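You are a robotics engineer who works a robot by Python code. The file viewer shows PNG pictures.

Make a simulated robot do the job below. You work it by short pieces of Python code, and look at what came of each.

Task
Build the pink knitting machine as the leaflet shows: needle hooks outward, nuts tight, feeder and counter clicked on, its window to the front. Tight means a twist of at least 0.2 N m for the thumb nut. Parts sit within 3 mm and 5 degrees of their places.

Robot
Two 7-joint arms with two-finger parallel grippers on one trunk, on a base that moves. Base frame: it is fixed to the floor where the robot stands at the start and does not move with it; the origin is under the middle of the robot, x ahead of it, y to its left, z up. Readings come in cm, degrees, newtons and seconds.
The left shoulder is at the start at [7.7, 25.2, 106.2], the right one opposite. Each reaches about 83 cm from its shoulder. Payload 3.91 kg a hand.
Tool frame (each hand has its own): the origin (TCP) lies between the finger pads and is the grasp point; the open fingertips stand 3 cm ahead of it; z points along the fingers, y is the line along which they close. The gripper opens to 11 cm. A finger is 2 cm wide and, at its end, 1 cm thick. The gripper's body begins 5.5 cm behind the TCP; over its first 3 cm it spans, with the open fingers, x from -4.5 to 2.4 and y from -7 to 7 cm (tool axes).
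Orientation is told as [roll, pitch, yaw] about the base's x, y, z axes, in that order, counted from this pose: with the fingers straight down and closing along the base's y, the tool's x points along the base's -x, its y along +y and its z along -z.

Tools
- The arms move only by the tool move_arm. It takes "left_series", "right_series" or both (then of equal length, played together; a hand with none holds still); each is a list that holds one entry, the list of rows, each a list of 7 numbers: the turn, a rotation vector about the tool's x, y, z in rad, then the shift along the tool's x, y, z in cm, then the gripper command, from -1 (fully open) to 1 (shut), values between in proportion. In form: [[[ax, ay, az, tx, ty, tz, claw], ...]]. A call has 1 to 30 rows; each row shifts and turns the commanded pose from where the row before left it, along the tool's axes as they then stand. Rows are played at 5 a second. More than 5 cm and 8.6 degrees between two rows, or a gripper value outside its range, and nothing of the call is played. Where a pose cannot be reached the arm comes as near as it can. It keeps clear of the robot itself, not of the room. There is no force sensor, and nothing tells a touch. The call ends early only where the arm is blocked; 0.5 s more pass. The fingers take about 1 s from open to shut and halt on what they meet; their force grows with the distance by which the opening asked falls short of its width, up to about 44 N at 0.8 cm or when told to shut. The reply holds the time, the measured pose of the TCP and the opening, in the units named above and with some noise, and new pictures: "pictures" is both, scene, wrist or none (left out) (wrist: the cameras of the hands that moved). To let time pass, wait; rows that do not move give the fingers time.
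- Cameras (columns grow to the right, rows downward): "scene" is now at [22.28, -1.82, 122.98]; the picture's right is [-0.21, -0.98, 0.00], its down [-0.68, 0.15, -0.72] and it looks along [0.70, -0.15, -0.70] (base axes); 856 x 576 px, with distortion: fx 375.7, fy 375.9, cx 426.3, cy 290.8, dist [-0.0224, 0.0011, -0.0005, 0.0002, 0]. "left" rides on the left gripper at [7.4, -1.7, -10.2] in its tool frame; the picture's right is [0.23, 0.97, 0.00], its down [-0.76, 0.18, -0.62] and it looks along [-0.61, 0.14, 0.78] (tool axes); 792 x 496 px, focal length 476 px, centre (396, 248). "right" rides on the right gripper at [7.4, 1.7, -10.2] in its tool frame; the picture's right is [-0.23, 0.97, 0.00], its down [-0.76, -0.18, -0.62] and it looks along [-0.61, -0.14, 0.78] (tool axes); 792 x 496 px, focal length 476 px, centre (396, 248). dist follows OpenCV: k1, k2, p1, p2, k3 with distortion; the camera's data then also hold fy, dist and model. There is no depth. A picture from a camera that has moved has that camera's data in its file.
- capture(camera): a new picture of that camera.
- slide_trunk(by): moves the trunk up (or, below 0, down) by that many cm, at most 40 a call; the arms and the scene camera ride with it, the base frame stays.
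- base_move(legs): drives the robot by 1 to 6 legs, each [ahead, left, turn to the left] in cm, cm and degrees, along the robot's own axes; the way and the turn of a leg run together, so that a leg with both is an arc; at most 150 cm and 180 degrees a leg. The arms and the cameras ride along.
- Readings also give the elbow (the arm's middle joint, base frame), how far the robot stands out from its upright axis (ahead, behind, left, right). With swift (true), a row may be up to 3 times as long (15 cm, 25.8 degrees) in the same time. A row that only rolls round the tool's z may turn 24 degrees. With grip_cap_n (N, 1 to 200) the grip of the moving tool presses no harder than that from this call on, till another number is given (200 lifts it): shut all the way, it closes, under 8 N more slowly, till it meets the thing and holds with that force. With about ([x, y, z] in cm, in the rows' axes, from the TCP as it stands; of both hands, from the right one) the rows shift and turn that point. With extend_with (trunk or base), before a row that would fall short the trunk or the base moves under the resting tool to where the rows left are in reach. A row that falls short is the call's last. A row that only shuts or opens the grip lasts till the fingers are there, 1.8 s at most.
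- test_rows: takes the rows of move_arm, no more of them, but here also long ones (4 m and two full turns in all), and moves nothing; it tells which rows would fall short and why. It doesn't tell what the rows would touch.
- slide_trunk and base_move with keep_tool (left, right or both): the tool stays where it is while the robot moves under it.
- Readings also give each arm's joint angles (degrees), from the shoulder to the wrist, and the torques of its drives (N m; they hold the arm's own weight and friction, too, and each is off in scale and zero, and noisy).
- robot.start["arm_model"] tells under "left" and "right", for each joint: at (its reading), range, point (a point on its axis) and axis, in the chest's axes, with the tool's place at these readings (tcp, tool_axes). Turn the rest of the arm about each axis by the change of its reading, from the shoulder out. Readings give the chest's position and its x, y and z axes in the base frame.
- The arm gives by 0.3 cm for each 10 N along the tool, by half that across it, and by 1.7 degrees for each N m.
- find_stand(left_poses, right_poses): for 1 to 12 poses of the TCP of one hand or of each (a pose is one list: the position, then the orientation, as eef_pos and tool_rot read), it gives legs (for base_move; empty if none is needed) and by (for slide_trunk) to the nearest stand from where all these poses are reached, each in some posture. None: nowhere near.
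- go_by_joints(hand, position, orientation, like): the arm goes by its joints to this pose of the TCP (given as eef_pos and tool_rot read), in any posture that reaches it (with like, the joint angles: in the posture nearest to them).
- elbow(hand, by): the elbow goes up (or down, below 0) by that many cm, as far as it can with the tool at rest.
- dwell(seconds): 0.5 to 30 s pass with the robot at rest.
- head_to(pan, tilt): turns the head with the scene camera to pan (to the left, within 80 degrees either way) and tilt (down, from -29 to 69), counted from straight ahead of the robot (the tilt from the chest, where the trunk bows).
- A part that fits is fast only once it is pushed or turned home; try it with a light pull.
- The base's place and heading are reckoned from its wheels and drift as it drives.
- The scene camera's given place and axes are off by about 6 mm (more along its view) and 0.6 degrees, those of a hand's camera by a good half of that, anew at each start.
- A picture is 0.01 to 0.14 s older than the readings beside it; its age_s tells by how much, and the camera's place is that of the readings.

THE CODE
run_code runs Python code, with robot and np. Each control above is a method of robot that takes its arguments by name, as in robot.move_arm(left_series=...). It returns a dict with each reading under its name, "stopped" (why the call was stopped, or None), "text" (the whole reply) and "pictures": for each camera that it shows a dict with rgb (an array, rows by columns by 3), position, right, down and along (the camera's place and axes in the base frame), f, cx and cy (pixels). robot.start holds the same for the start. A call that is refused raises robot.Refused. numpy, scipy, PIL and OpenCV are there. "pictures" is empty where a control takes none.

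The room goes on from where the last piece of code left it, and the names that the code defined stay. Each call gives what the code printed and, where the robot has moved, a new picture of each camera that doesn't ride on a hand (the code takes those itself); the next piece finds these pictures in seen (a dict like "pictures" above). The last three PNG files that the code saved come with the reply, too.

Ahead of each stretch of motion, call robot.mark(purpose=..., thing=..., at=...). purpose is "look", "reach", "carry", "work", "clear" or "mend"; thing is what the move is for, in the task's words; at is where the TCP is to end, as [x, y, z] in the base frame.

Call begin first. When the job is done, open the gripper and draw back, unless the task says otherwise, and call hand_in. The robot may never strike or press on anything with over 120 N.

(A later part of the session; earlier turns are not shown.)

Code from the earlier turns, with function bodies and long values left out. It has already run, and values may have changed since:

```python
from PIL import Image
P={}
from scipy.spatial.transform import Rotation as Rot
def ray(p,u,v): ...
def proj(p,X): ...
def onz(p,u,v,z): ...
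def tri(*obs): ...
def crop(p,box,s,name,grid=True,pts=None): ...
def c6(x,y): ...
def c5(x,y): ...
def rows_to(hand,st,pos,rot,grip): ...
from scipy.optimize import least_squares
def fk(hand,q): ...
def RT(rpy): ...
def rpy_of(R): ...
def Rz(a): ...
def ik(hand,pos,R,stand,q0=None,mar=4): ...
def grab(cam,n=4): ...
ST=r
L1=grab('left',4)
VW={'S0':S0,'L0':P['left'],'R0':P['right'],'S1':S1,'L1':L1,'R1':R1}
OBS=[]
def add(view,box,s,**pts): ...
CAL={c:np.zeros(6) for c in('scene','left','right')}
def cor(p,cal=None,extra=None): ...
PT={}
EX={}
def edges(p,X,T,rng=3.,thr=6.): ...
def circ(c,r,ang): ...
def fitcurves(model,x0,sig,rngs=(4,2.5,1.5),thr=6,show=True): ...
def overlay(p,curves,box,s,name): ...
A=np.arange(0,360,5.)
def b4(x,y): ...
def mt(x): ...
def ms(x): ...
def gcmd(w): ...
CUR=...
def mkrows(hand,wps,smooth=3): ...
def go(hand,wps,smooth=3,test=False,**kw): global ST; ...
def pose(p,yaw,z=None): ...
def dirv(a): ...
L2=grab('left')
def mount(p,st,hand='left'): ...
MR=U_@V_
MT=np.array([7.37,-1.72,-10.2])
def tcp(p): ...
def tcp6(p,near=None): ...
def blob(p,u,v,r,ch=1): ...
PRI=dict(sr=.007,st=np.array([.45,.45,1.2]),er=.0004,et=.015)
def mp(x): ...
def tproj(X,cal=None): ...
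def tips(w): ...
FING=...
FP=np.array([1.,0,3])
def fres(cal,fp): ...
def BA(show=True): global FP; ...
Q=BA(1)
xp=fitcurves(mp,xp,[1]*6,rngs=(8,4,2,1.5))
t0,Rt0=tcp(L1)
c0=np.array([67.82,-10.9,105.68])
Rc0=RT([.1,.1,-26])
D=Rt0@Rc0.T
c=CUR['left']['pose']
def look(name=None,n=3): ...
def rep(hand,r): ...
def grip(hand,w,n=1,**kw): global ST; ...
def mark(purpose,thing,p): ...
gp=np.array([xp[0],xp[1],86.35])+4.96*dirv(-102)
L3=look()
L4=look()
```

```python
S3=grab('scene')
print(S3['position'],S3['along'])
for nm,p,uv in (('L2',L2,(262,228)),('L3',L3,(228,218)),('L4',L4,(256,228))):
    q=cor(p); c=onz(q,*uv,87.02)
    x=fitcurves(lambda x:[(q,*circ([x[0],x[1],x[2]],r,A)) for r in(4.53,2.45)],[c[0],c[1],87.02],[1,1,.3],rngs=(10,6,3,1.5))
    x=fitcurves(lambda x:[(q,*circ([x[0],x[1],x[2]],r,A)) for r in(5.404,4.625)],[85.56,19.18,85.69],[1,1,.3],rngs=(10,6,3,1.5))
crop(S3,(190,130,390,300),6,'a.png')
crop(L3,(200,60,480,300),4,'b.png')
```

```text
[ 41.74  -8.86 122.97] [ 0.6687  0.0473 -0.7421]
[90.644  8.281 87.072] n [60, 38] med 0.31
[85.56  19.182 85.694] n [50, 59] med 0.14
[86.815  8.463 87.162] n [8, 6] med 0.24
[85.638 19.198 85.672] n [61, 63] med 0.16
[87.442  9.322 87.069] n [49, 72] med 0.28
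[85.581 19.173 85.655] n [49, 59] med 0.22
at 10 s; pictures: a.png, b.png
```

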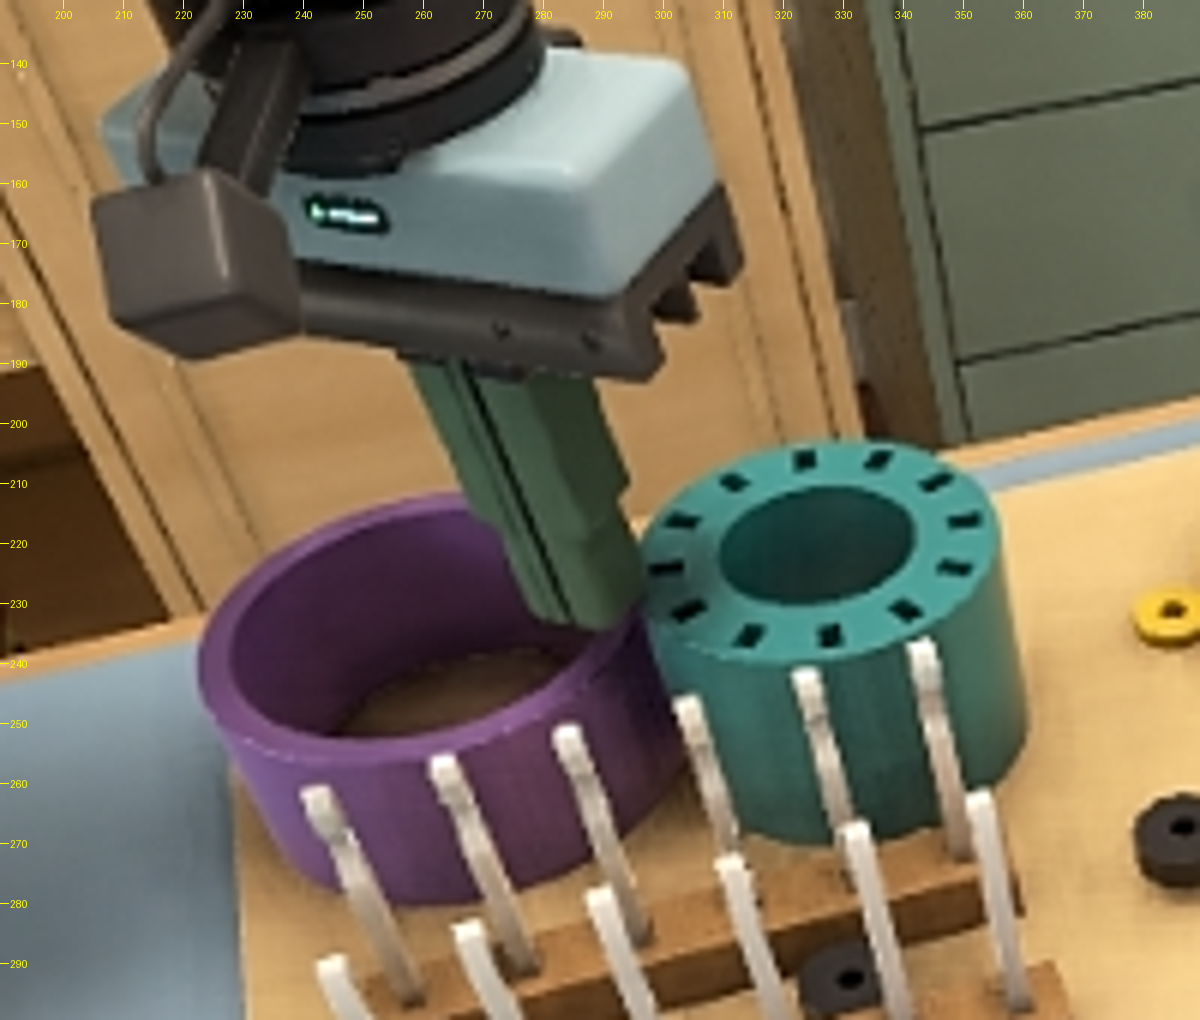

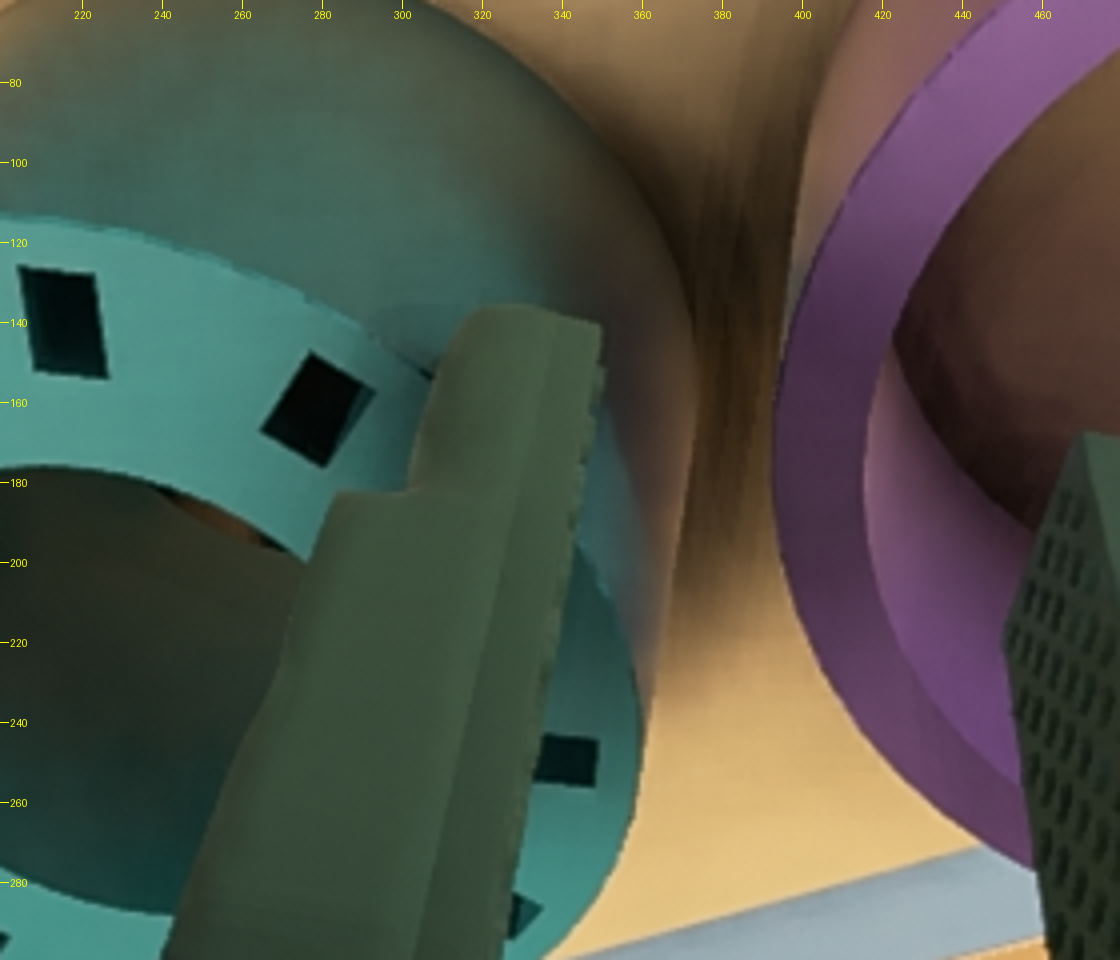

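```python
class Halt(Exception): pass
def go(hand,wps,smooth=3,test=False,**kw):
    global ST
    rows,end=mkrows(hand,wps,smooth)
    if test:
        print(len(rows),robot.test_rows(**{hand+'_series':[rows[:30]]})['text']); return
    for i in range(0,len(rows),30):
        r=robot.move_arm(**{hand+'_series':[rows[i:i+30]]},**kw); ST=r
        if r['stopped']:
            rep(hand,r); CUR[hand]=dict(pose=tcp6(grab(hand,1)),g=float(rows[min(i+29,len(rows)-1)][6])); raise Halt(r['stopped'])
    CUR[hand]=dict(pose=end[:6],g=float(end[6])); rep(hand,r); return r
CUR['left']['pose']=tcp6(L3)
gp=np.array([85.58,19.17,86.35])+4.96*dirv(95)
mark('mend','purple ring',gp)
c=CUR['left']['pose']
go('left',[(pose(c,-11,92),None,1.2),(pose(gp,5,91.5),gcmd(3.2),3.5)])
L5=look('L5')
q=cor(L5)
xpp=fitcurves(lambda x:[(q,*circ([x[0],x[1],x[2]],r,A)) for r in(5.404,4.625)],[85.56,19.18,85.69],[1,1,.3],rngs=(10,6,3,1.5))
Image.fromarray(L5['rgb']).save('a.png')
```

```text
t=11.6 left [84.89, 24.18, 91.5] [0.4, 0.1, 4.8] w 3.18 q [121.4, 82.2, -83.0, 97.3, -89.4, 96.8, -134.1] tq [10.35, 0.81, 8.19, 0.58, -0.07, -0.02, -0.04] 
true [85.16, 24.06, 91.39, 0.32, 0.06, 4.76] err [0.01, -0.05, -0.11, 0.32, 0.06, -0.24]
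[85.69  19.098 85.625] n [43, 46] med 0.13
at 12 s; pictures: scene, a.png
```

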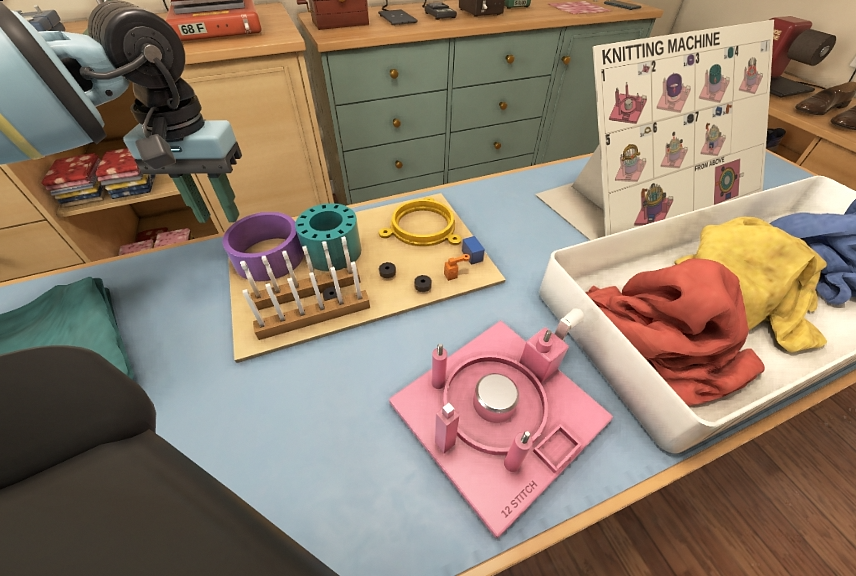

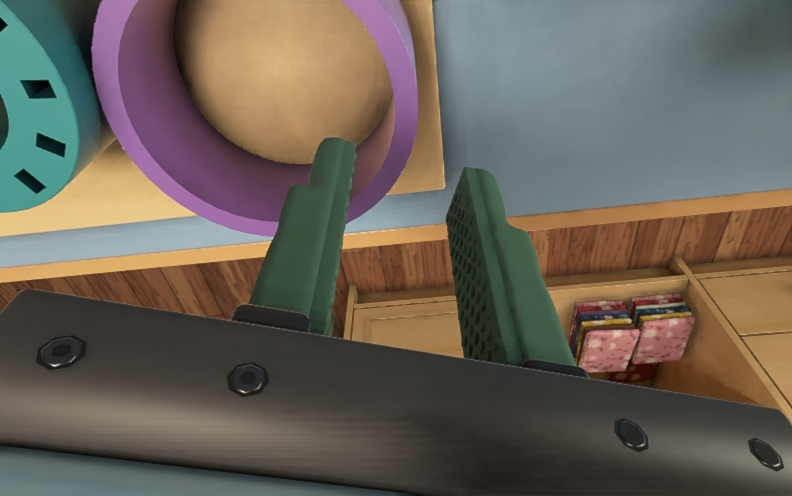

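```python
gp=np.array([85.66,19.12,86.4])+4.96*dirv(95)
mark('reach','purple ring',gp)
go('left',[(pose(gp,5),None,1.8)])
L6=look()
q=cor(L6)
xpp=fitcurves(lambda x:[(q,*circ([x[0],x[1],x[2]],r,A)) for r in(5.404,4.625)],xpp,[1,1,.3],rngs=(10,6,3,1.5))
assert np.linalg.norm(xpp[:2]-[85.66,19.12])<.4
grip('left',0,grip_cap_n=35)
L7=look()
Image.fromarray(np.vstack([L6['rgb'],L7['rgb']])).save('a.png')
```

```text
t=13.0 left [85.02, 24.24, 86.43] [0.4, 0.1, 4.8] w 3.18 q [115.8, 82.4, -85.1, 97.4, -91.2, 89.3, -134.2] tq [10.51, 1.79, 8.29, 0.63, -0.03, -0.05, -0.01] 
true [85.11, 24.15, 86.46, 0.4, 0.13, 4.82] err [-0.12, 0.09, 0.06, 0.4, 0.13, -0.18]
[85.544 19.156 85.699] n [37, 56] med 0.16
t=14.2 left [85.06, 24.23, 86.46] [0.2, 0.1, 4.9] w 0.84 q [115.8, 82.4, -85.0, 97.3, -91.1, 89.2, -134.3] tq [10.36, 2.21, 8.39, 0.56, 0.05, -0.09, -0.04] 
true [85.27, 24.03, 86.33, 0.19, 0.13, 4.78] err [0.05, -0.03, -0.07, 0.19, 0.13, -0.22]
at 14 s; pictures: scene, a.png
```

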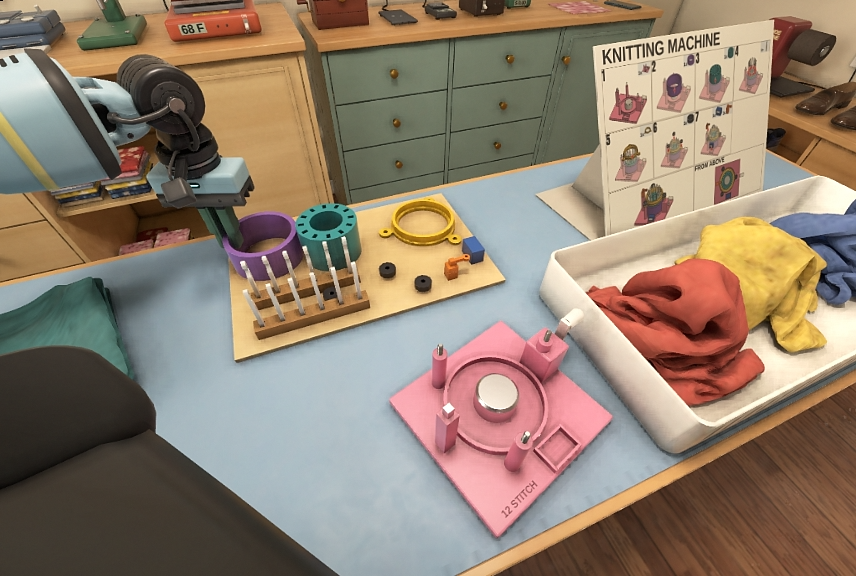

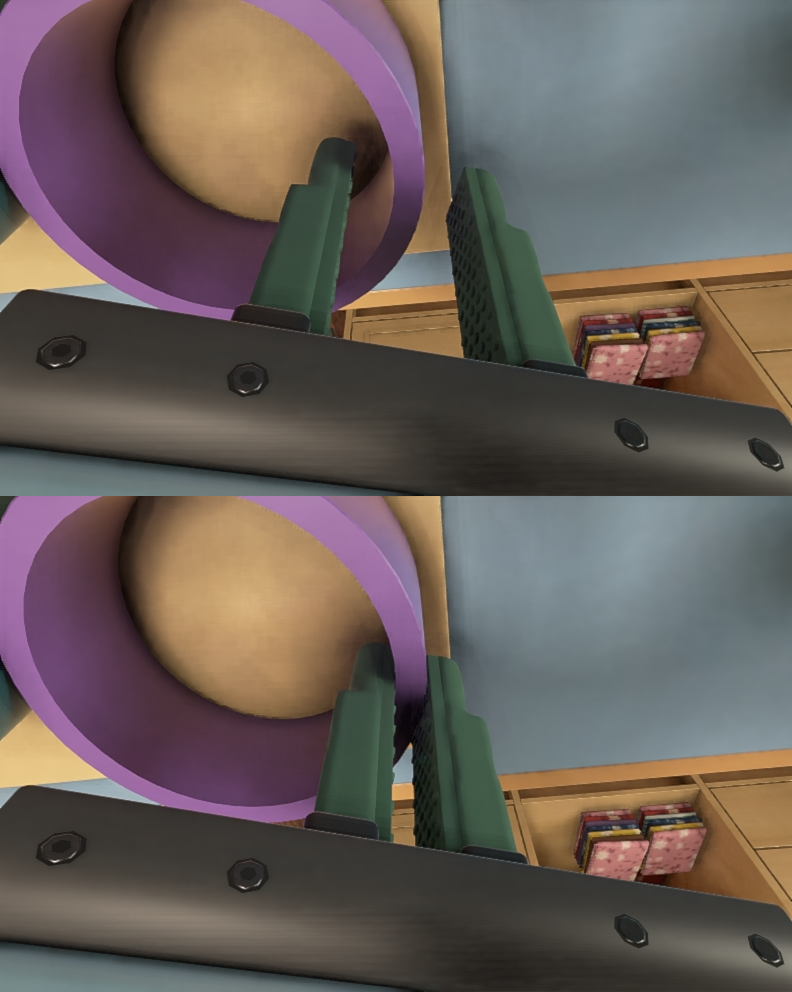

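```python
def toolcam(p):
    q=dict(p); q.update(position=MT.copy(),right=MR[:,0],down=MR[:,1],along=MR[:,2]); return cor(q)
def tcirc(c,r,ang,tilt=(0,0),dz=0):
    X,T=circ([0,0,dz],r,ang); R=Rot.from_rotvec(np.radians([tilt[0],tilt[1],0])).as_matrix(); return X@R.T+np.array(c),T@R.T
def fitpurple(p,x0):
    q=toolcam(p)
    return fitcurves(lambda x:[(q,*tcirc(x[:3],r,an,x[3:5],dz)) for r,dz,an in((5.404,0,A),(4.625,0,A),(4.625,4.88,np.arange(110,250,5.)))],x0,[.5,.5,.5,2,2],rngs=(8,4,2,1.5))
xr=fitpurple(L7,[0,-4.96,.7,0,0])
C=PT['hub'].copy(); print(C)
tp=C-RT([0,0,12.3])@np.r_[xr[:2],0]
mark('carry','purple ring',[tp[0],tp[1],86.6])
c=CUR['left']['pose']
go('left',[(pose(c+np.r_[0,.4,0,0,0,0],5,90),None,2),(pose(c+np.r_[-1,-.5,0,0,0,0],5,98.5),None,3.5),(pose(tp,12.3,98),None,4.5),(pose(tp,12.3,96),None,2)])
L8=look('L8'); S4=grab('scene'); VW['S4']=S4
xr=fitpurple(L8,xr)
Image.fromarray(L8['rgb']).save('a.png')
```

```text
[-0.055 -4.962  0.759  0.085 -0.206] n [33, 54, 17] med 0.15
[ 62.89878652 -15.25795214  83.62074827]
t=18.2 left [61.73, -10.32, 96.02] [0.5, 0.0, 12.0] w 0.83 q [129.8, 35.0, -83.2, 123.4, -78.0, 96.3, -52.6] tq [15.66, 0.28, 7.74, -1.34, -0.06, -0.12, -0.07] 
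true [61.64, -10.39, 95.87, 0.51, 0.0, 11.95] err [-0.14, 0.03, -0.13, 0.51, 0.0, -0.35]
[-0.063 -4.969  0.785  0.009 -0.421] n [37, 54, 22] med 0.17
at 18 s; pictures: scene, a.png
```

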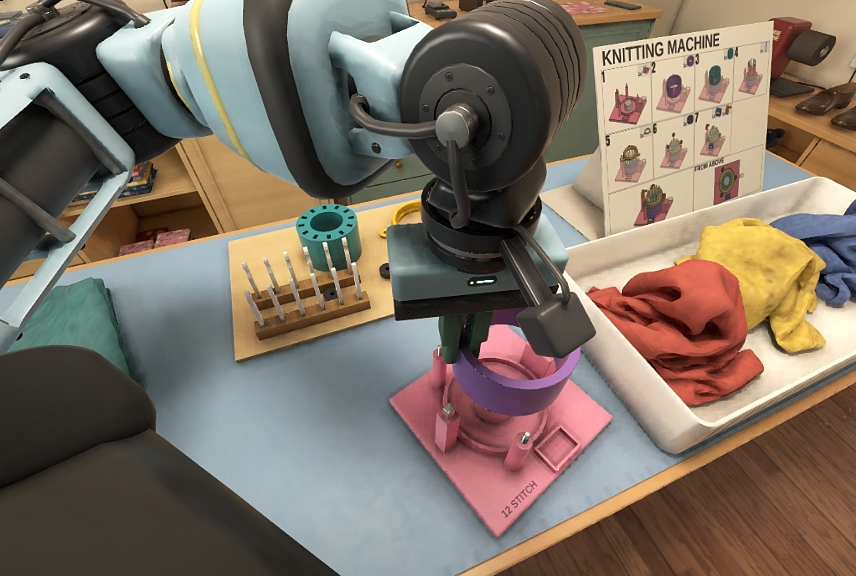

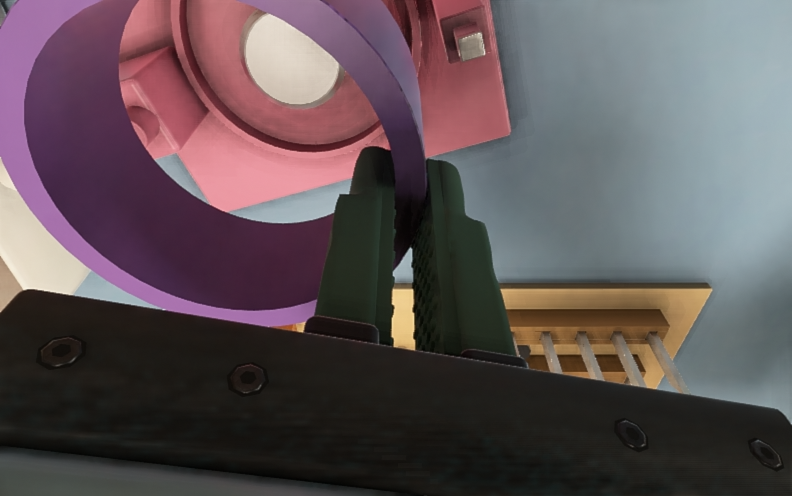

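```python
q=cor(L8)
crop(L8,(100,0,540,230),3,'a.png',pts=proj(q,np.array([PT[k] for k in 'sq hub cBL cBR gBL gFL gBR studB'.split()])))
crop(L8,(420,0,530,150),7,'b.png',pts=proj(q,np.array([PT[k] for k in 'sq cBL'.split()])))
crop(L8,(620,270,730,330),7,'c.png',pts=proj(q,np.array([PT[k] for k in 'tFL'.split()])))
xh=fitcurves(lambda x:[(p,*circ(x[:3],x[3],A)) for p in (q,Q['S1'],Q['S0'],Q['R0'])],[*PT['hub'],2.12],[1,1,1,1],rngs=(4,2,1.5))
```

```text
[ 62.917 -15.198  83.721   2.135] n [36, 66, 57, 66] med 0.22
at 18 s; pictures: a.png, b.png, c.png
```

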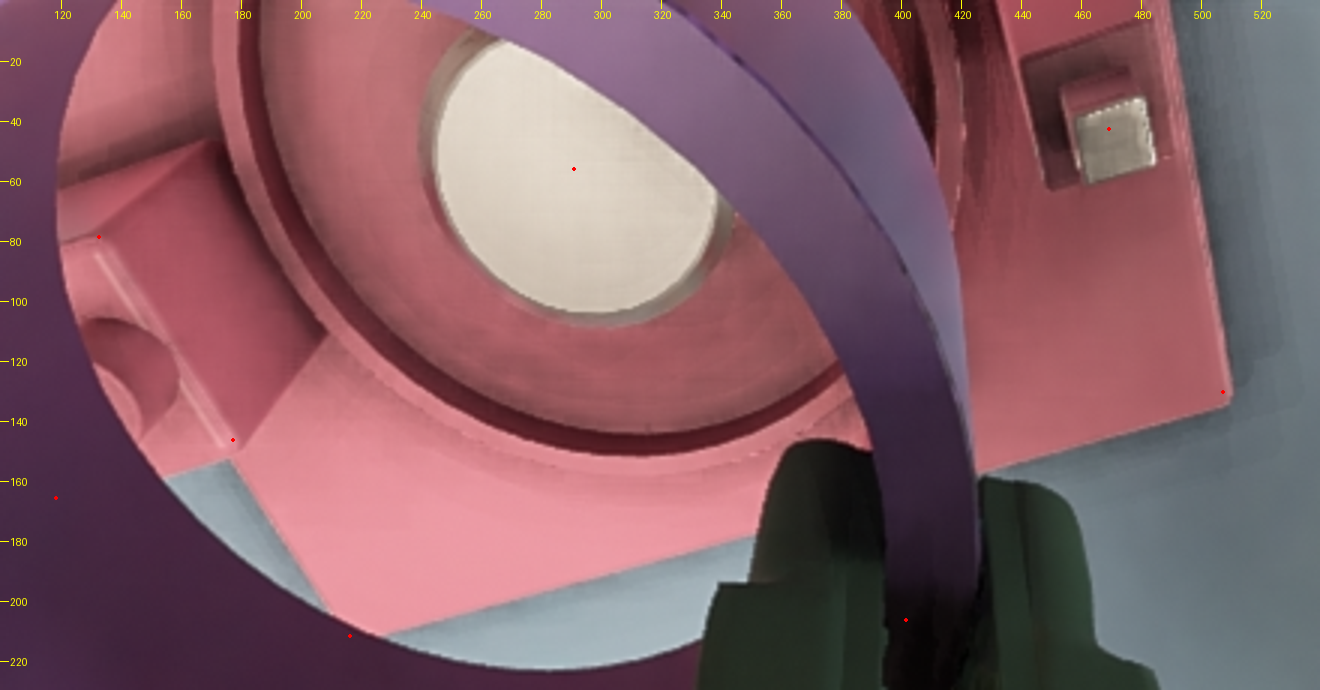

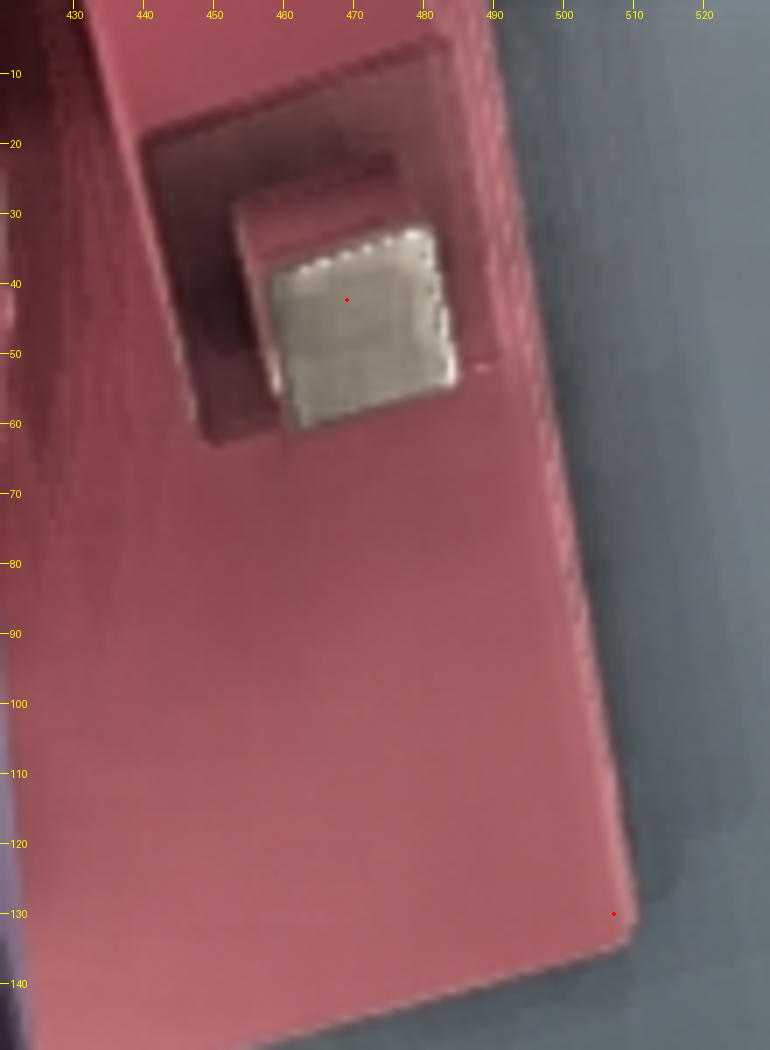

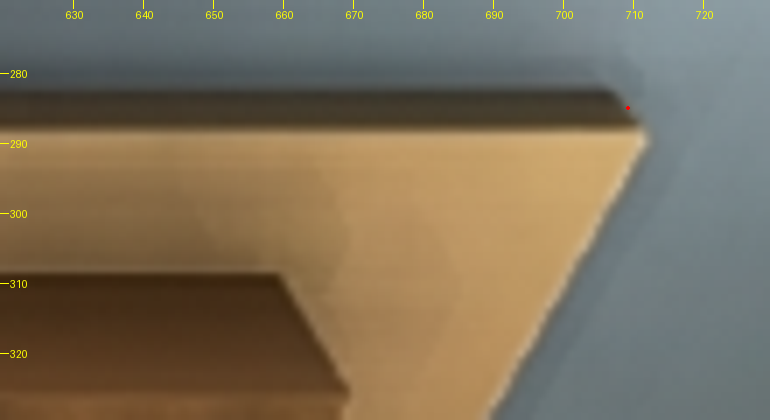

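```python
add('L8',(420,0),7,sq=(360,328),cBL=(638,938))
add('L8',(620,270),7,tFL=(652,131))
xh=fitcurves(lambda x:[(q,*circ([x[0],x[1],x[2]],2.13,np.arange(-150,90,5.)))],PT['hub'],[1,1,.3],rngs=(5,2,1.5))
add('L8',(0,0),1,hub=tuple(proj(q,xh)[0]+.5))
PRI.update(er=.0008,et=.06)
Q=BA(1)
print({k:PT[k].round(2) for k in 'hub sq studF studB studR cFL cFR cBL cBR tFL'.split()})
q=Q['L8']
xs=fitcurves(lambda x:[(q,*circ([x[0],x[1],x[2]],x[3],np.arange(-110,40,3.))),(q,*circ([x[0],x[1],x[4]],x[3],np.arange(-110,40,3.))),(q,*circ([x[0],x[1],x[5]],2.13,np.arange(-150,90,5.)))],[*PT['hub'][:2],81.7,5.5,81.0,PT['hub'][2]],[.05,.05,.3,.3,.3,.1],rngs=(2.5,2,1.5))
overlay(q,[circ([xs[0],xs[1],xs[2]],xs[3],A)[0],circ([xs[0],xs[1],xs[4]],xs[3],A)[0],circ([xs[0],xs[1],xs[5]],2.13,A)[0]],(150,0,450,180),4,'a.png')
```

```text
[ 63.248 -15.204  83.048] n [45] med 0.21
scene [0.24 0.19 0.22] [-0.07  0.17  1.88] sd [0.15 0.17 0.12] [0.14 0.16 0.14]
left [-0.01 -0.18 -0.38] [-0.15 -0.17  0.18] sd [0.14 0.14 0.08] [0.04 0.09 0.11]
right [ 0.18  0.15 -0.19] [ 0.19 -0.33 -0.21] sd [0.18 0.18 0.16] [0.19 0.18 0.16]
odo [-0.06  0.01  0.27] finger [0.99 0.08 2.89] [ 0.1  0.3 -0.1  0.3 -0.   0.1 -0.2  0.2 -0.  -0.2  0.1 -0.2  0.2 -0.5]
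L0 rms 0.3 [-0.01 -0.02 -0.01] [ 0.02 -0.03  0.03] []
L1 rms 0.15 [ 0.01 -0.01  0.01] [0.04 0.03 0.02] []
L2 rms 0.01 [-0.  0. -0.] [-0.01 -0.   -0.  ] []
L8 rms 0.05 [-0.02  0.02  0.  ] [-0.04 -0.02 -0.05] []
R0 rms 0.23 [ 0.01 -0.    0.01] [0.   0.02 0.02] []
R1 rms 0.5 [-0.    0.01 -0.  ] [-0.02 -0.01 -0.02] []
S0 rms 0.29 [0.01 0.01 0.01] [-0.02  0.01 -0.  ] []
S1 rms 0.25 [-0.   -0.01 -0.01] [ 0.02  0.   -0.  ] []
{'hub': array([ 62.91, -15.18,  83.73]), 'sq': array([57.86, -9.7 , 89.63]), 'studF': array([ 56.25, -16.64,  88.93]), 'studB': array([65.02, -8.7 , 88.86]), 'studR': array([ 67.48, -20.19,  88.9 ]), 'cFL': array([ 49.63, -14.73,  81.09]), 'cFR': array([ 62.15, -28.46,  80.84]), 'cBL': array([62.59, -3.03, 80.92]), 'cBR': array([ 75.03, -16.75,  80.99]), 'tFL': array([66.53, 17.09, 80.7 ])}
[ 63.092 -15.217  81.453   5.586  80.491  83.163] n [41, 41, 44] med 0.11
at 18 s; pictures: a.png
```

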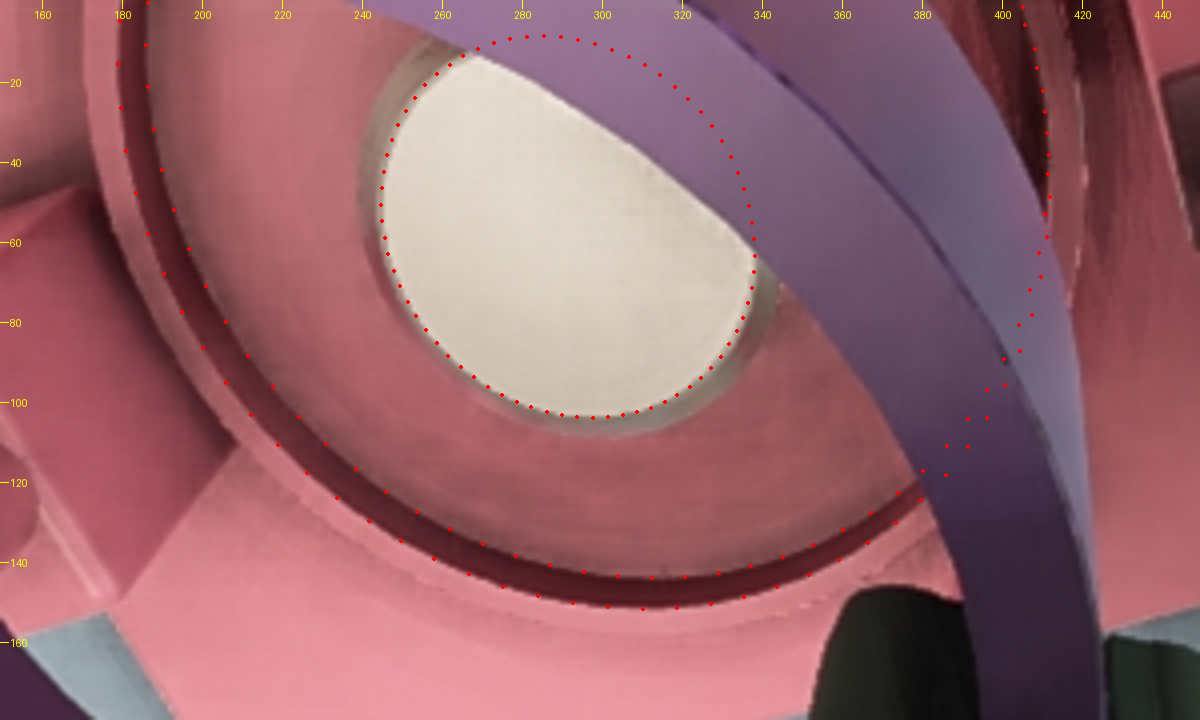

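```python
def fitseat(q,x0,sig):
    return fitcurves(lambda x:[(q,*circ([x[0],x[1],x[2]],x[3],np.arange(-110,40,3.))),(q,*circ([x[0],x[1],x[4]],x[3],np.arange(-110,40,3.))),(q,*circ([x[0],x[1],x[5]],x[6],np.arange(-150,90,5.)))],x0,sig,rngs=(2.5,2,1.5))
xs=fitseat(q,[*PT['hub'][:2],81.8,5.5,81.0,PT['hub'][2],2.08],[.1,.1,.3,.3,.3,.01,.2])
CUR['left']['pose']+=np.array([-.05,.01,-.06,.4,.06,-.27])
def place_pose(target,ptool,yaw,tilt=(0,0)):
    R=RT([0,0,yaw])@Rot.from_rotvec(np.radians([tilt[0],tilt[1],0])).as_matrix().T
    e=rpy_of(R); e[2]=yaw+(e[2]-yaw+180)%360-180
    return np.r_[np.array(target)-R@np.array(ptool),e]
pb=xr[:3]+Rot.from_rotvec(np.radians([xr[3],xr[4],0])).as_matrix()@[0,0,4.88]
tp=place_pose([xs[0],xs[1],82.7],pb,12.3,xr[3:5]*.7); print(tp)
go('left',[(tp,None,2)])
L9=look('L9'); S5=grab('scene'); VW['S5']=S5
xr=fitpurple(L9,xr)
q=cor(L9); t,R=tcp(L9); pb=xr[:3]+Rot.from_rotvec(np.radians([xr[3],xr[4],0])).as_matrix()@[0,0,4.88]; print('ring bottom',t+R@pb)
crop(L9,(0,0,480,330),2,'a.png',pts=np.vstack([proj(q,circ([xs[0],xs[1],xs[5]],xs[6],A)[0]),proj(q,circ([xs[0],xs[1],xs[2]],xs[3],A)[0])]))
crop(S5,(420,330,570,470),7,'b.png')
```

```text
[ 62.908 -15.184  81.975   5.472  81.033  83.728   2.058] n [41, 41, 45] med 0.09
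[ 6.17811620e+01 -1.03445754e+01  8.83662469e+01  6.64708554e-03
  2.94712023e-01  1.23000171e+01]
t=19.8 left [61.73, -10.28, 88.46] [0.1, 0.1, 12.5] w 0.83 q [121.6, 36.0, -88.6, 125.8, -89.3, 91.2, -51.7] tq [15.38, 0.69, 7.51, 0.53, -0.12, -0.14, 0.02] 
true [61.73, -10.24, 88.36, 0.13, 0.07, 12.57] err [-0.05, 0.11, -0.01, 0.13, -0.23, 0.27]
[-0.067 -4.966  0.785 -0.031 -0.038] n [33, 55, 20] med 0.14
ring bottom [ 62.87091657 -15.05508957  82.67830385]
at 20 s; pictures: scene, a.png, b.png
```

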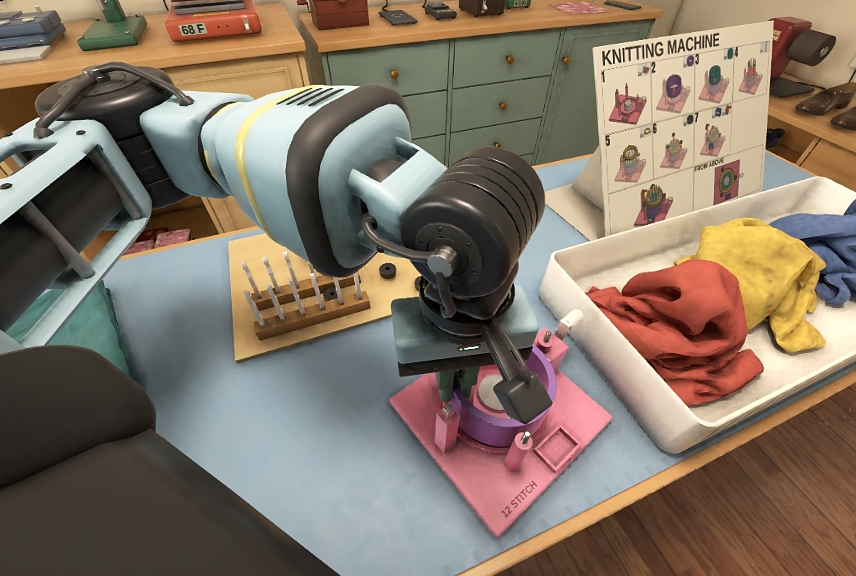

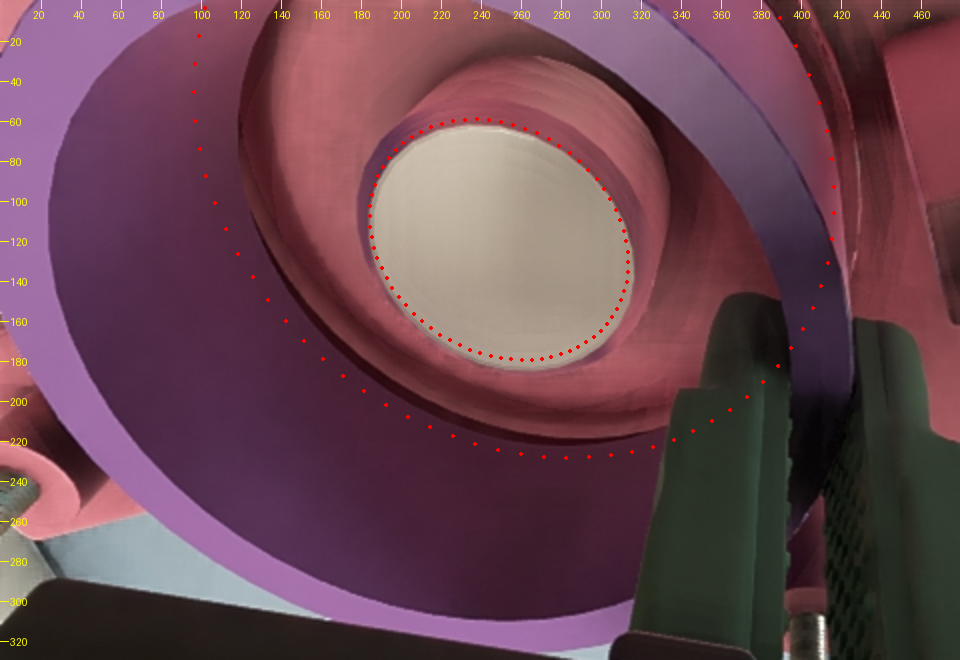

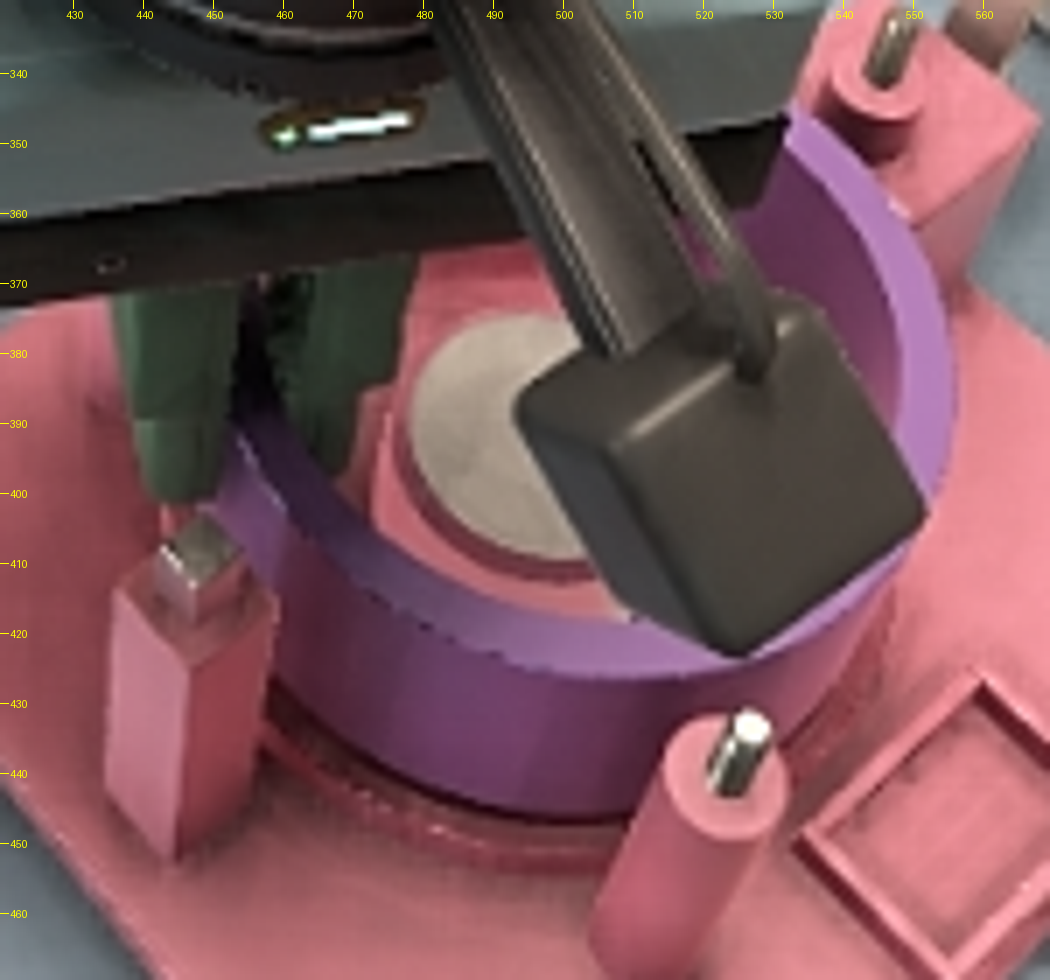

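```python
xh=fitcurves(lambda x:[(q,*circ(x[:3],x[3],A))],[*xs[:2],83.73,2.06],[1,1,.05,.05],rngs=(6,3,1.5))
print('offset',xh[:2]-(t+R@pb)[:2])
# relative check in the scene picture
qs=cor(S5)
xa=fitcurves(lambda x:[(qs,*circ([x[0],x[1],83.73],2.06,np.arange(20,200,4.)))],xs[:2],[1,1],rngs=(2,1.5))
zt=(t+R@xr[:3])[2]
xb=fitcurves(lambda x:[(qs,*circ([x[0],x[1],zt],r,an)) for r in(5.404,4.625) for an in(np.arange(130,220,3.),np.arange(-100,-40,3.))],xs[:2],[1,1],rngs=(2,1.5))
print('scene offset',xa-xb,zt)
crop(L9,(380,0,480,200),5,'a.png',pts=np.vstack([proj(q,circ([xh[0],xh[1],81.975+xh[2]-83.73],r_,np.arange(0,360,2.))[0]) for r_ in(5.47,5.9)]))
```

```text
[ 63.035 -15.109  83.733   2.124] n [69] med 0.1
offset [ 0.16366221 -0.05362694]
[ 62.889 -15.146] n [45] med 0.05
[ 62.791 -15.115] n [26, 19, 19, 19] med 0.2
scene offset [ 0.09745929 -0.03164794] 87.55828341778717
at 20 s; pictures: a.png
```

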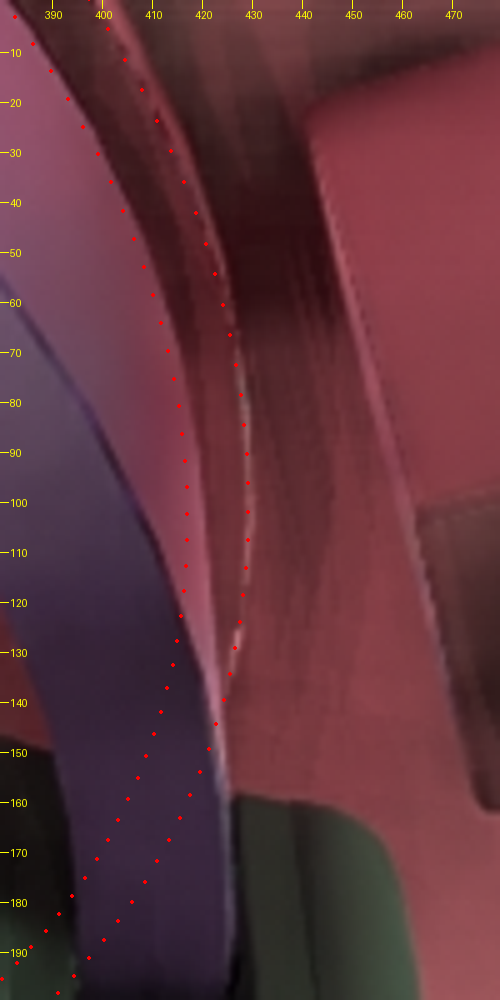

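```python
def rel(d,v=1.,n=1,g=None,hand='left',smooth=2,**kw):
    d=np.r_[d,np.zeros(6-len(d))]
    return go(hand,[(CUR[hand]['pose']+d,g,v,n)],smooth=smooth,**kw)
c=CUR['left']['pose']
go('left',[(c+[.12,-.04,-.4,0,0,0],None,.4),(c+[.12,-.04,-1.6,0,0,0],None,.4)],smooth=2)
L10=look(); xr=fitpurple(L10,xr)
q=cor(L10); t,R=tcp(L10); pb=xr[:3]+Rot.from_rotvec(np.radians([xr[3],xr[4],0])).as_matrix()@[0,0,4.88]; print('ring bottom',t+R@pb)
xh=fitcurves(lambda x:[(q,*circ(x[:3],x[3],A))],xh,[1,1,.05,.05],rngs=(6,3,1.5))
S6=grab('scene')
Image.fromarray(L10['rgb']).save('a.png'); crop(S6,(420,330,570,470),7,'b.png')
```

```text
t=21.2 left [61.77, -10.18, 86.89] [0.0, 0.1, 12.5] w 0.83 q [119.9, 36.2, -89.7, 125.6, -91.7, 90.2, -52.1] tq [14.3, 0.49, 6.95, 0.83, -0.1, -0.13, -0.07] 
true [61.94, -10.36, 86.87, -0.04, 0.02, 12.61] err [0.03, 0.02, 0.1, -0.04, -0.28, 0.31]
[-0.067 -4.967  0.788 -0.029 -0.071] n [33, 55, 16] med 0.11
ring bottom [ 63.08899263 -15.19330336  81.20200088]
[ 63.135 -15.234  83.735   2.134] n [72] med 0.1
at 21 s; pictures: scene, a.png, b.png
```

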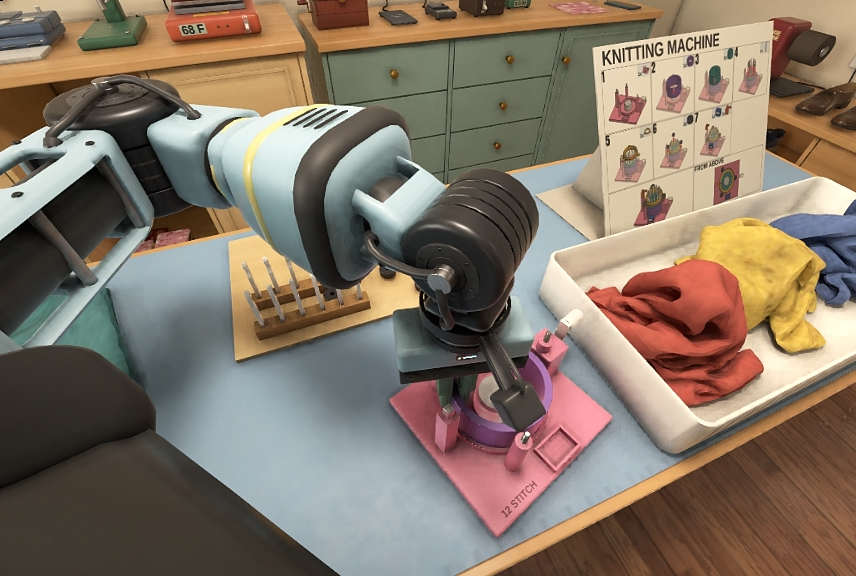

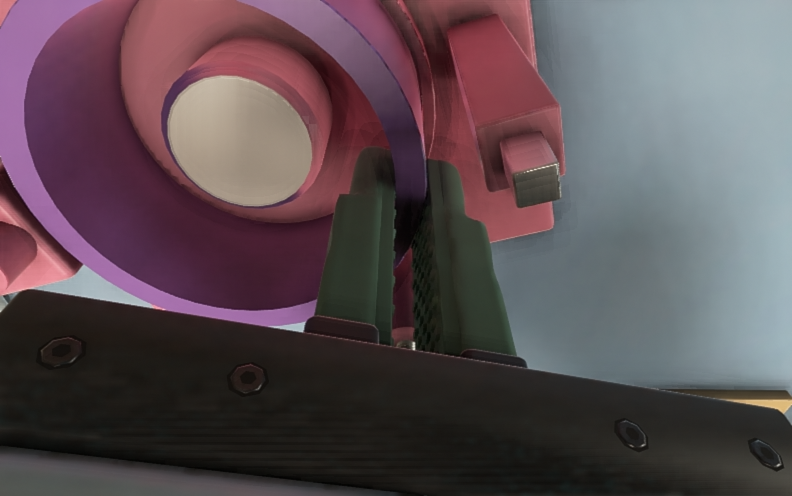

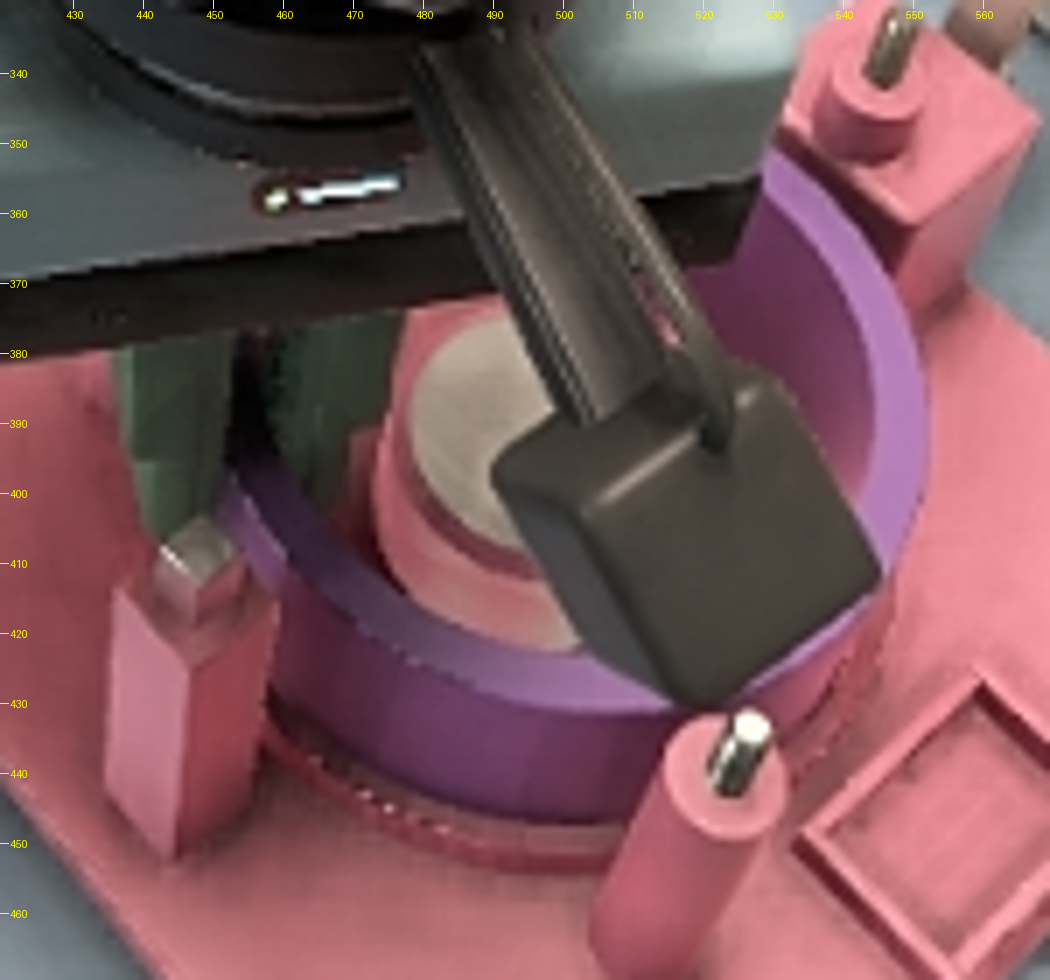

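```python
def slotcurves(c,ph,rs=3.63,a=.41,b=.26,ks=range(12),tilt=None):
    Xs=[];Ts=[]
    for k in ks:
        e=dirv(ph+30*k); f=dirv(ph+30*k+90); o=np.array(c)+rs*e
        for s in(-1,1):
            for w in(-.5,0,.5):
                Xs+=[o+s*b*f+w*a*e,o+s*a*e+w*b*f*.8]; Ts+=[e,f]
    return np.array(Xs),np.array(Ts)
def tealmodel(q):
    return lambda x:[(q,*circ(x[:3],x[4],A)),(q,*circ(x[:3],x[5],A)),(q,*slotcurves(x[:3],x[3],x[6],x[7],x[8]))]
q=Q['L2']
xt=fitcurves(tealmodel(q),[90.66,8.3,87.1,-2,4.53,2.45,3.63,.41,.26],[.5,.5,.02,5,.3,.3,.3,.2,.2],rngs=(4,3,2,1.5))
TG=xt[4:]
q=cor(L4)
for uv in((199,142),(262,141),(321,167)):
    d=onz(q,*uv,87.07)[:2]-[87.44,9.32]; print(np.degrees(np.arctan2(d[1],d[0]))%30)
ph=np.degrees(np.arctan2(d[1],d[0]))%30
xt=fitcurves(tealmodel(q),[87.44,9.32,87.07,ph,*TG],[.5,.5,.02,5,.3,.3,.3,.2,.2],rngs=(4,3,2,1.5))
mark('work','purple ring',CUR['left']['pose']-[0,0,.2,0,0,0])
rel([0,0,-.2],smooth=1); look()
tc=np.array([87.44,9.32,0]); yw=float(xt[3]%30); yw=yw if yw>5 else yw+30; print(yw)
mark('clear','purple ring',CUR['left']['pose']+[0,0,8,0,0,0])
grip('left',2.2)
c=CUR['left']['pose']
mark('reach','teal cylinder',[tc[0],tc[1],88.9])
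go('left',[(pose(c,12.3,94),None,3),(pose(c+np.r_[4,3,0,0,0,0],12.3,97.5),gcmd(4),3.5),(pose(tc,yw,96),gcmd(11),4.5),(pose(tc,yw,94),None,2)])
L11=look('L11'); Image.fromarray(L11['rgb']).save('a.png')
```

```text
[90.589  8.311 87.1   -4.721  4.512  2.457  3.701  0.423  0.275] n [60, 36, 105] med 0.09
18.568820517483232
18.769925593675822
19.8826557483207
[87.438  9.321 87.07  18.891  4.483  2.455  3.695  0.429  0.277] n [48, 72, 117] med 0.12
t=21.7 left [61.77, -10.18, 86.89] [-0.1, 0.0, 12.5] w 0.83 q [119.9, 36.2, -89.7, 125.5, -91.7, 90.2, -52.1] tq [12.41, -0.25, 5.49, 0.35, -0.22, -0.23, -0.06] 
true [61.94, -10.35, 86.87, -0.06, 0.01, 12.6] err [0.04, 0.03, 0.3, -0.07, -0.28, 0.3]
18.890655741493898
t=22.3 left [61.86, -10.22, 86.56] [0.2, 0.4, 12.5] w 2.23 q [119.5, 36.2, -89.9, 125.4, -91.9, 89.9, -52.3] tq [15.41, -0.23, 7.43, 0.8, -0.1, 0.03, 0.0] 
t=25.7 left [87.28, 9.52, 94.2] [-0.1, -0.1, 19.0] w 10.97 q [126.2, 61.6, -83.0, 91.1, -88.0, 100.2, -105.2] tq [15.69, -0.2, 8.18, 0.52, -0.07, -0.06, 0.02] 
true [87.51, 9.48, 93.99, -0.06, -0.11, 19.08] err [0.07, 0.16, -0.01, -0.06, -0.11, 0.19]
at 26 s; pictures: scene, a.png
```

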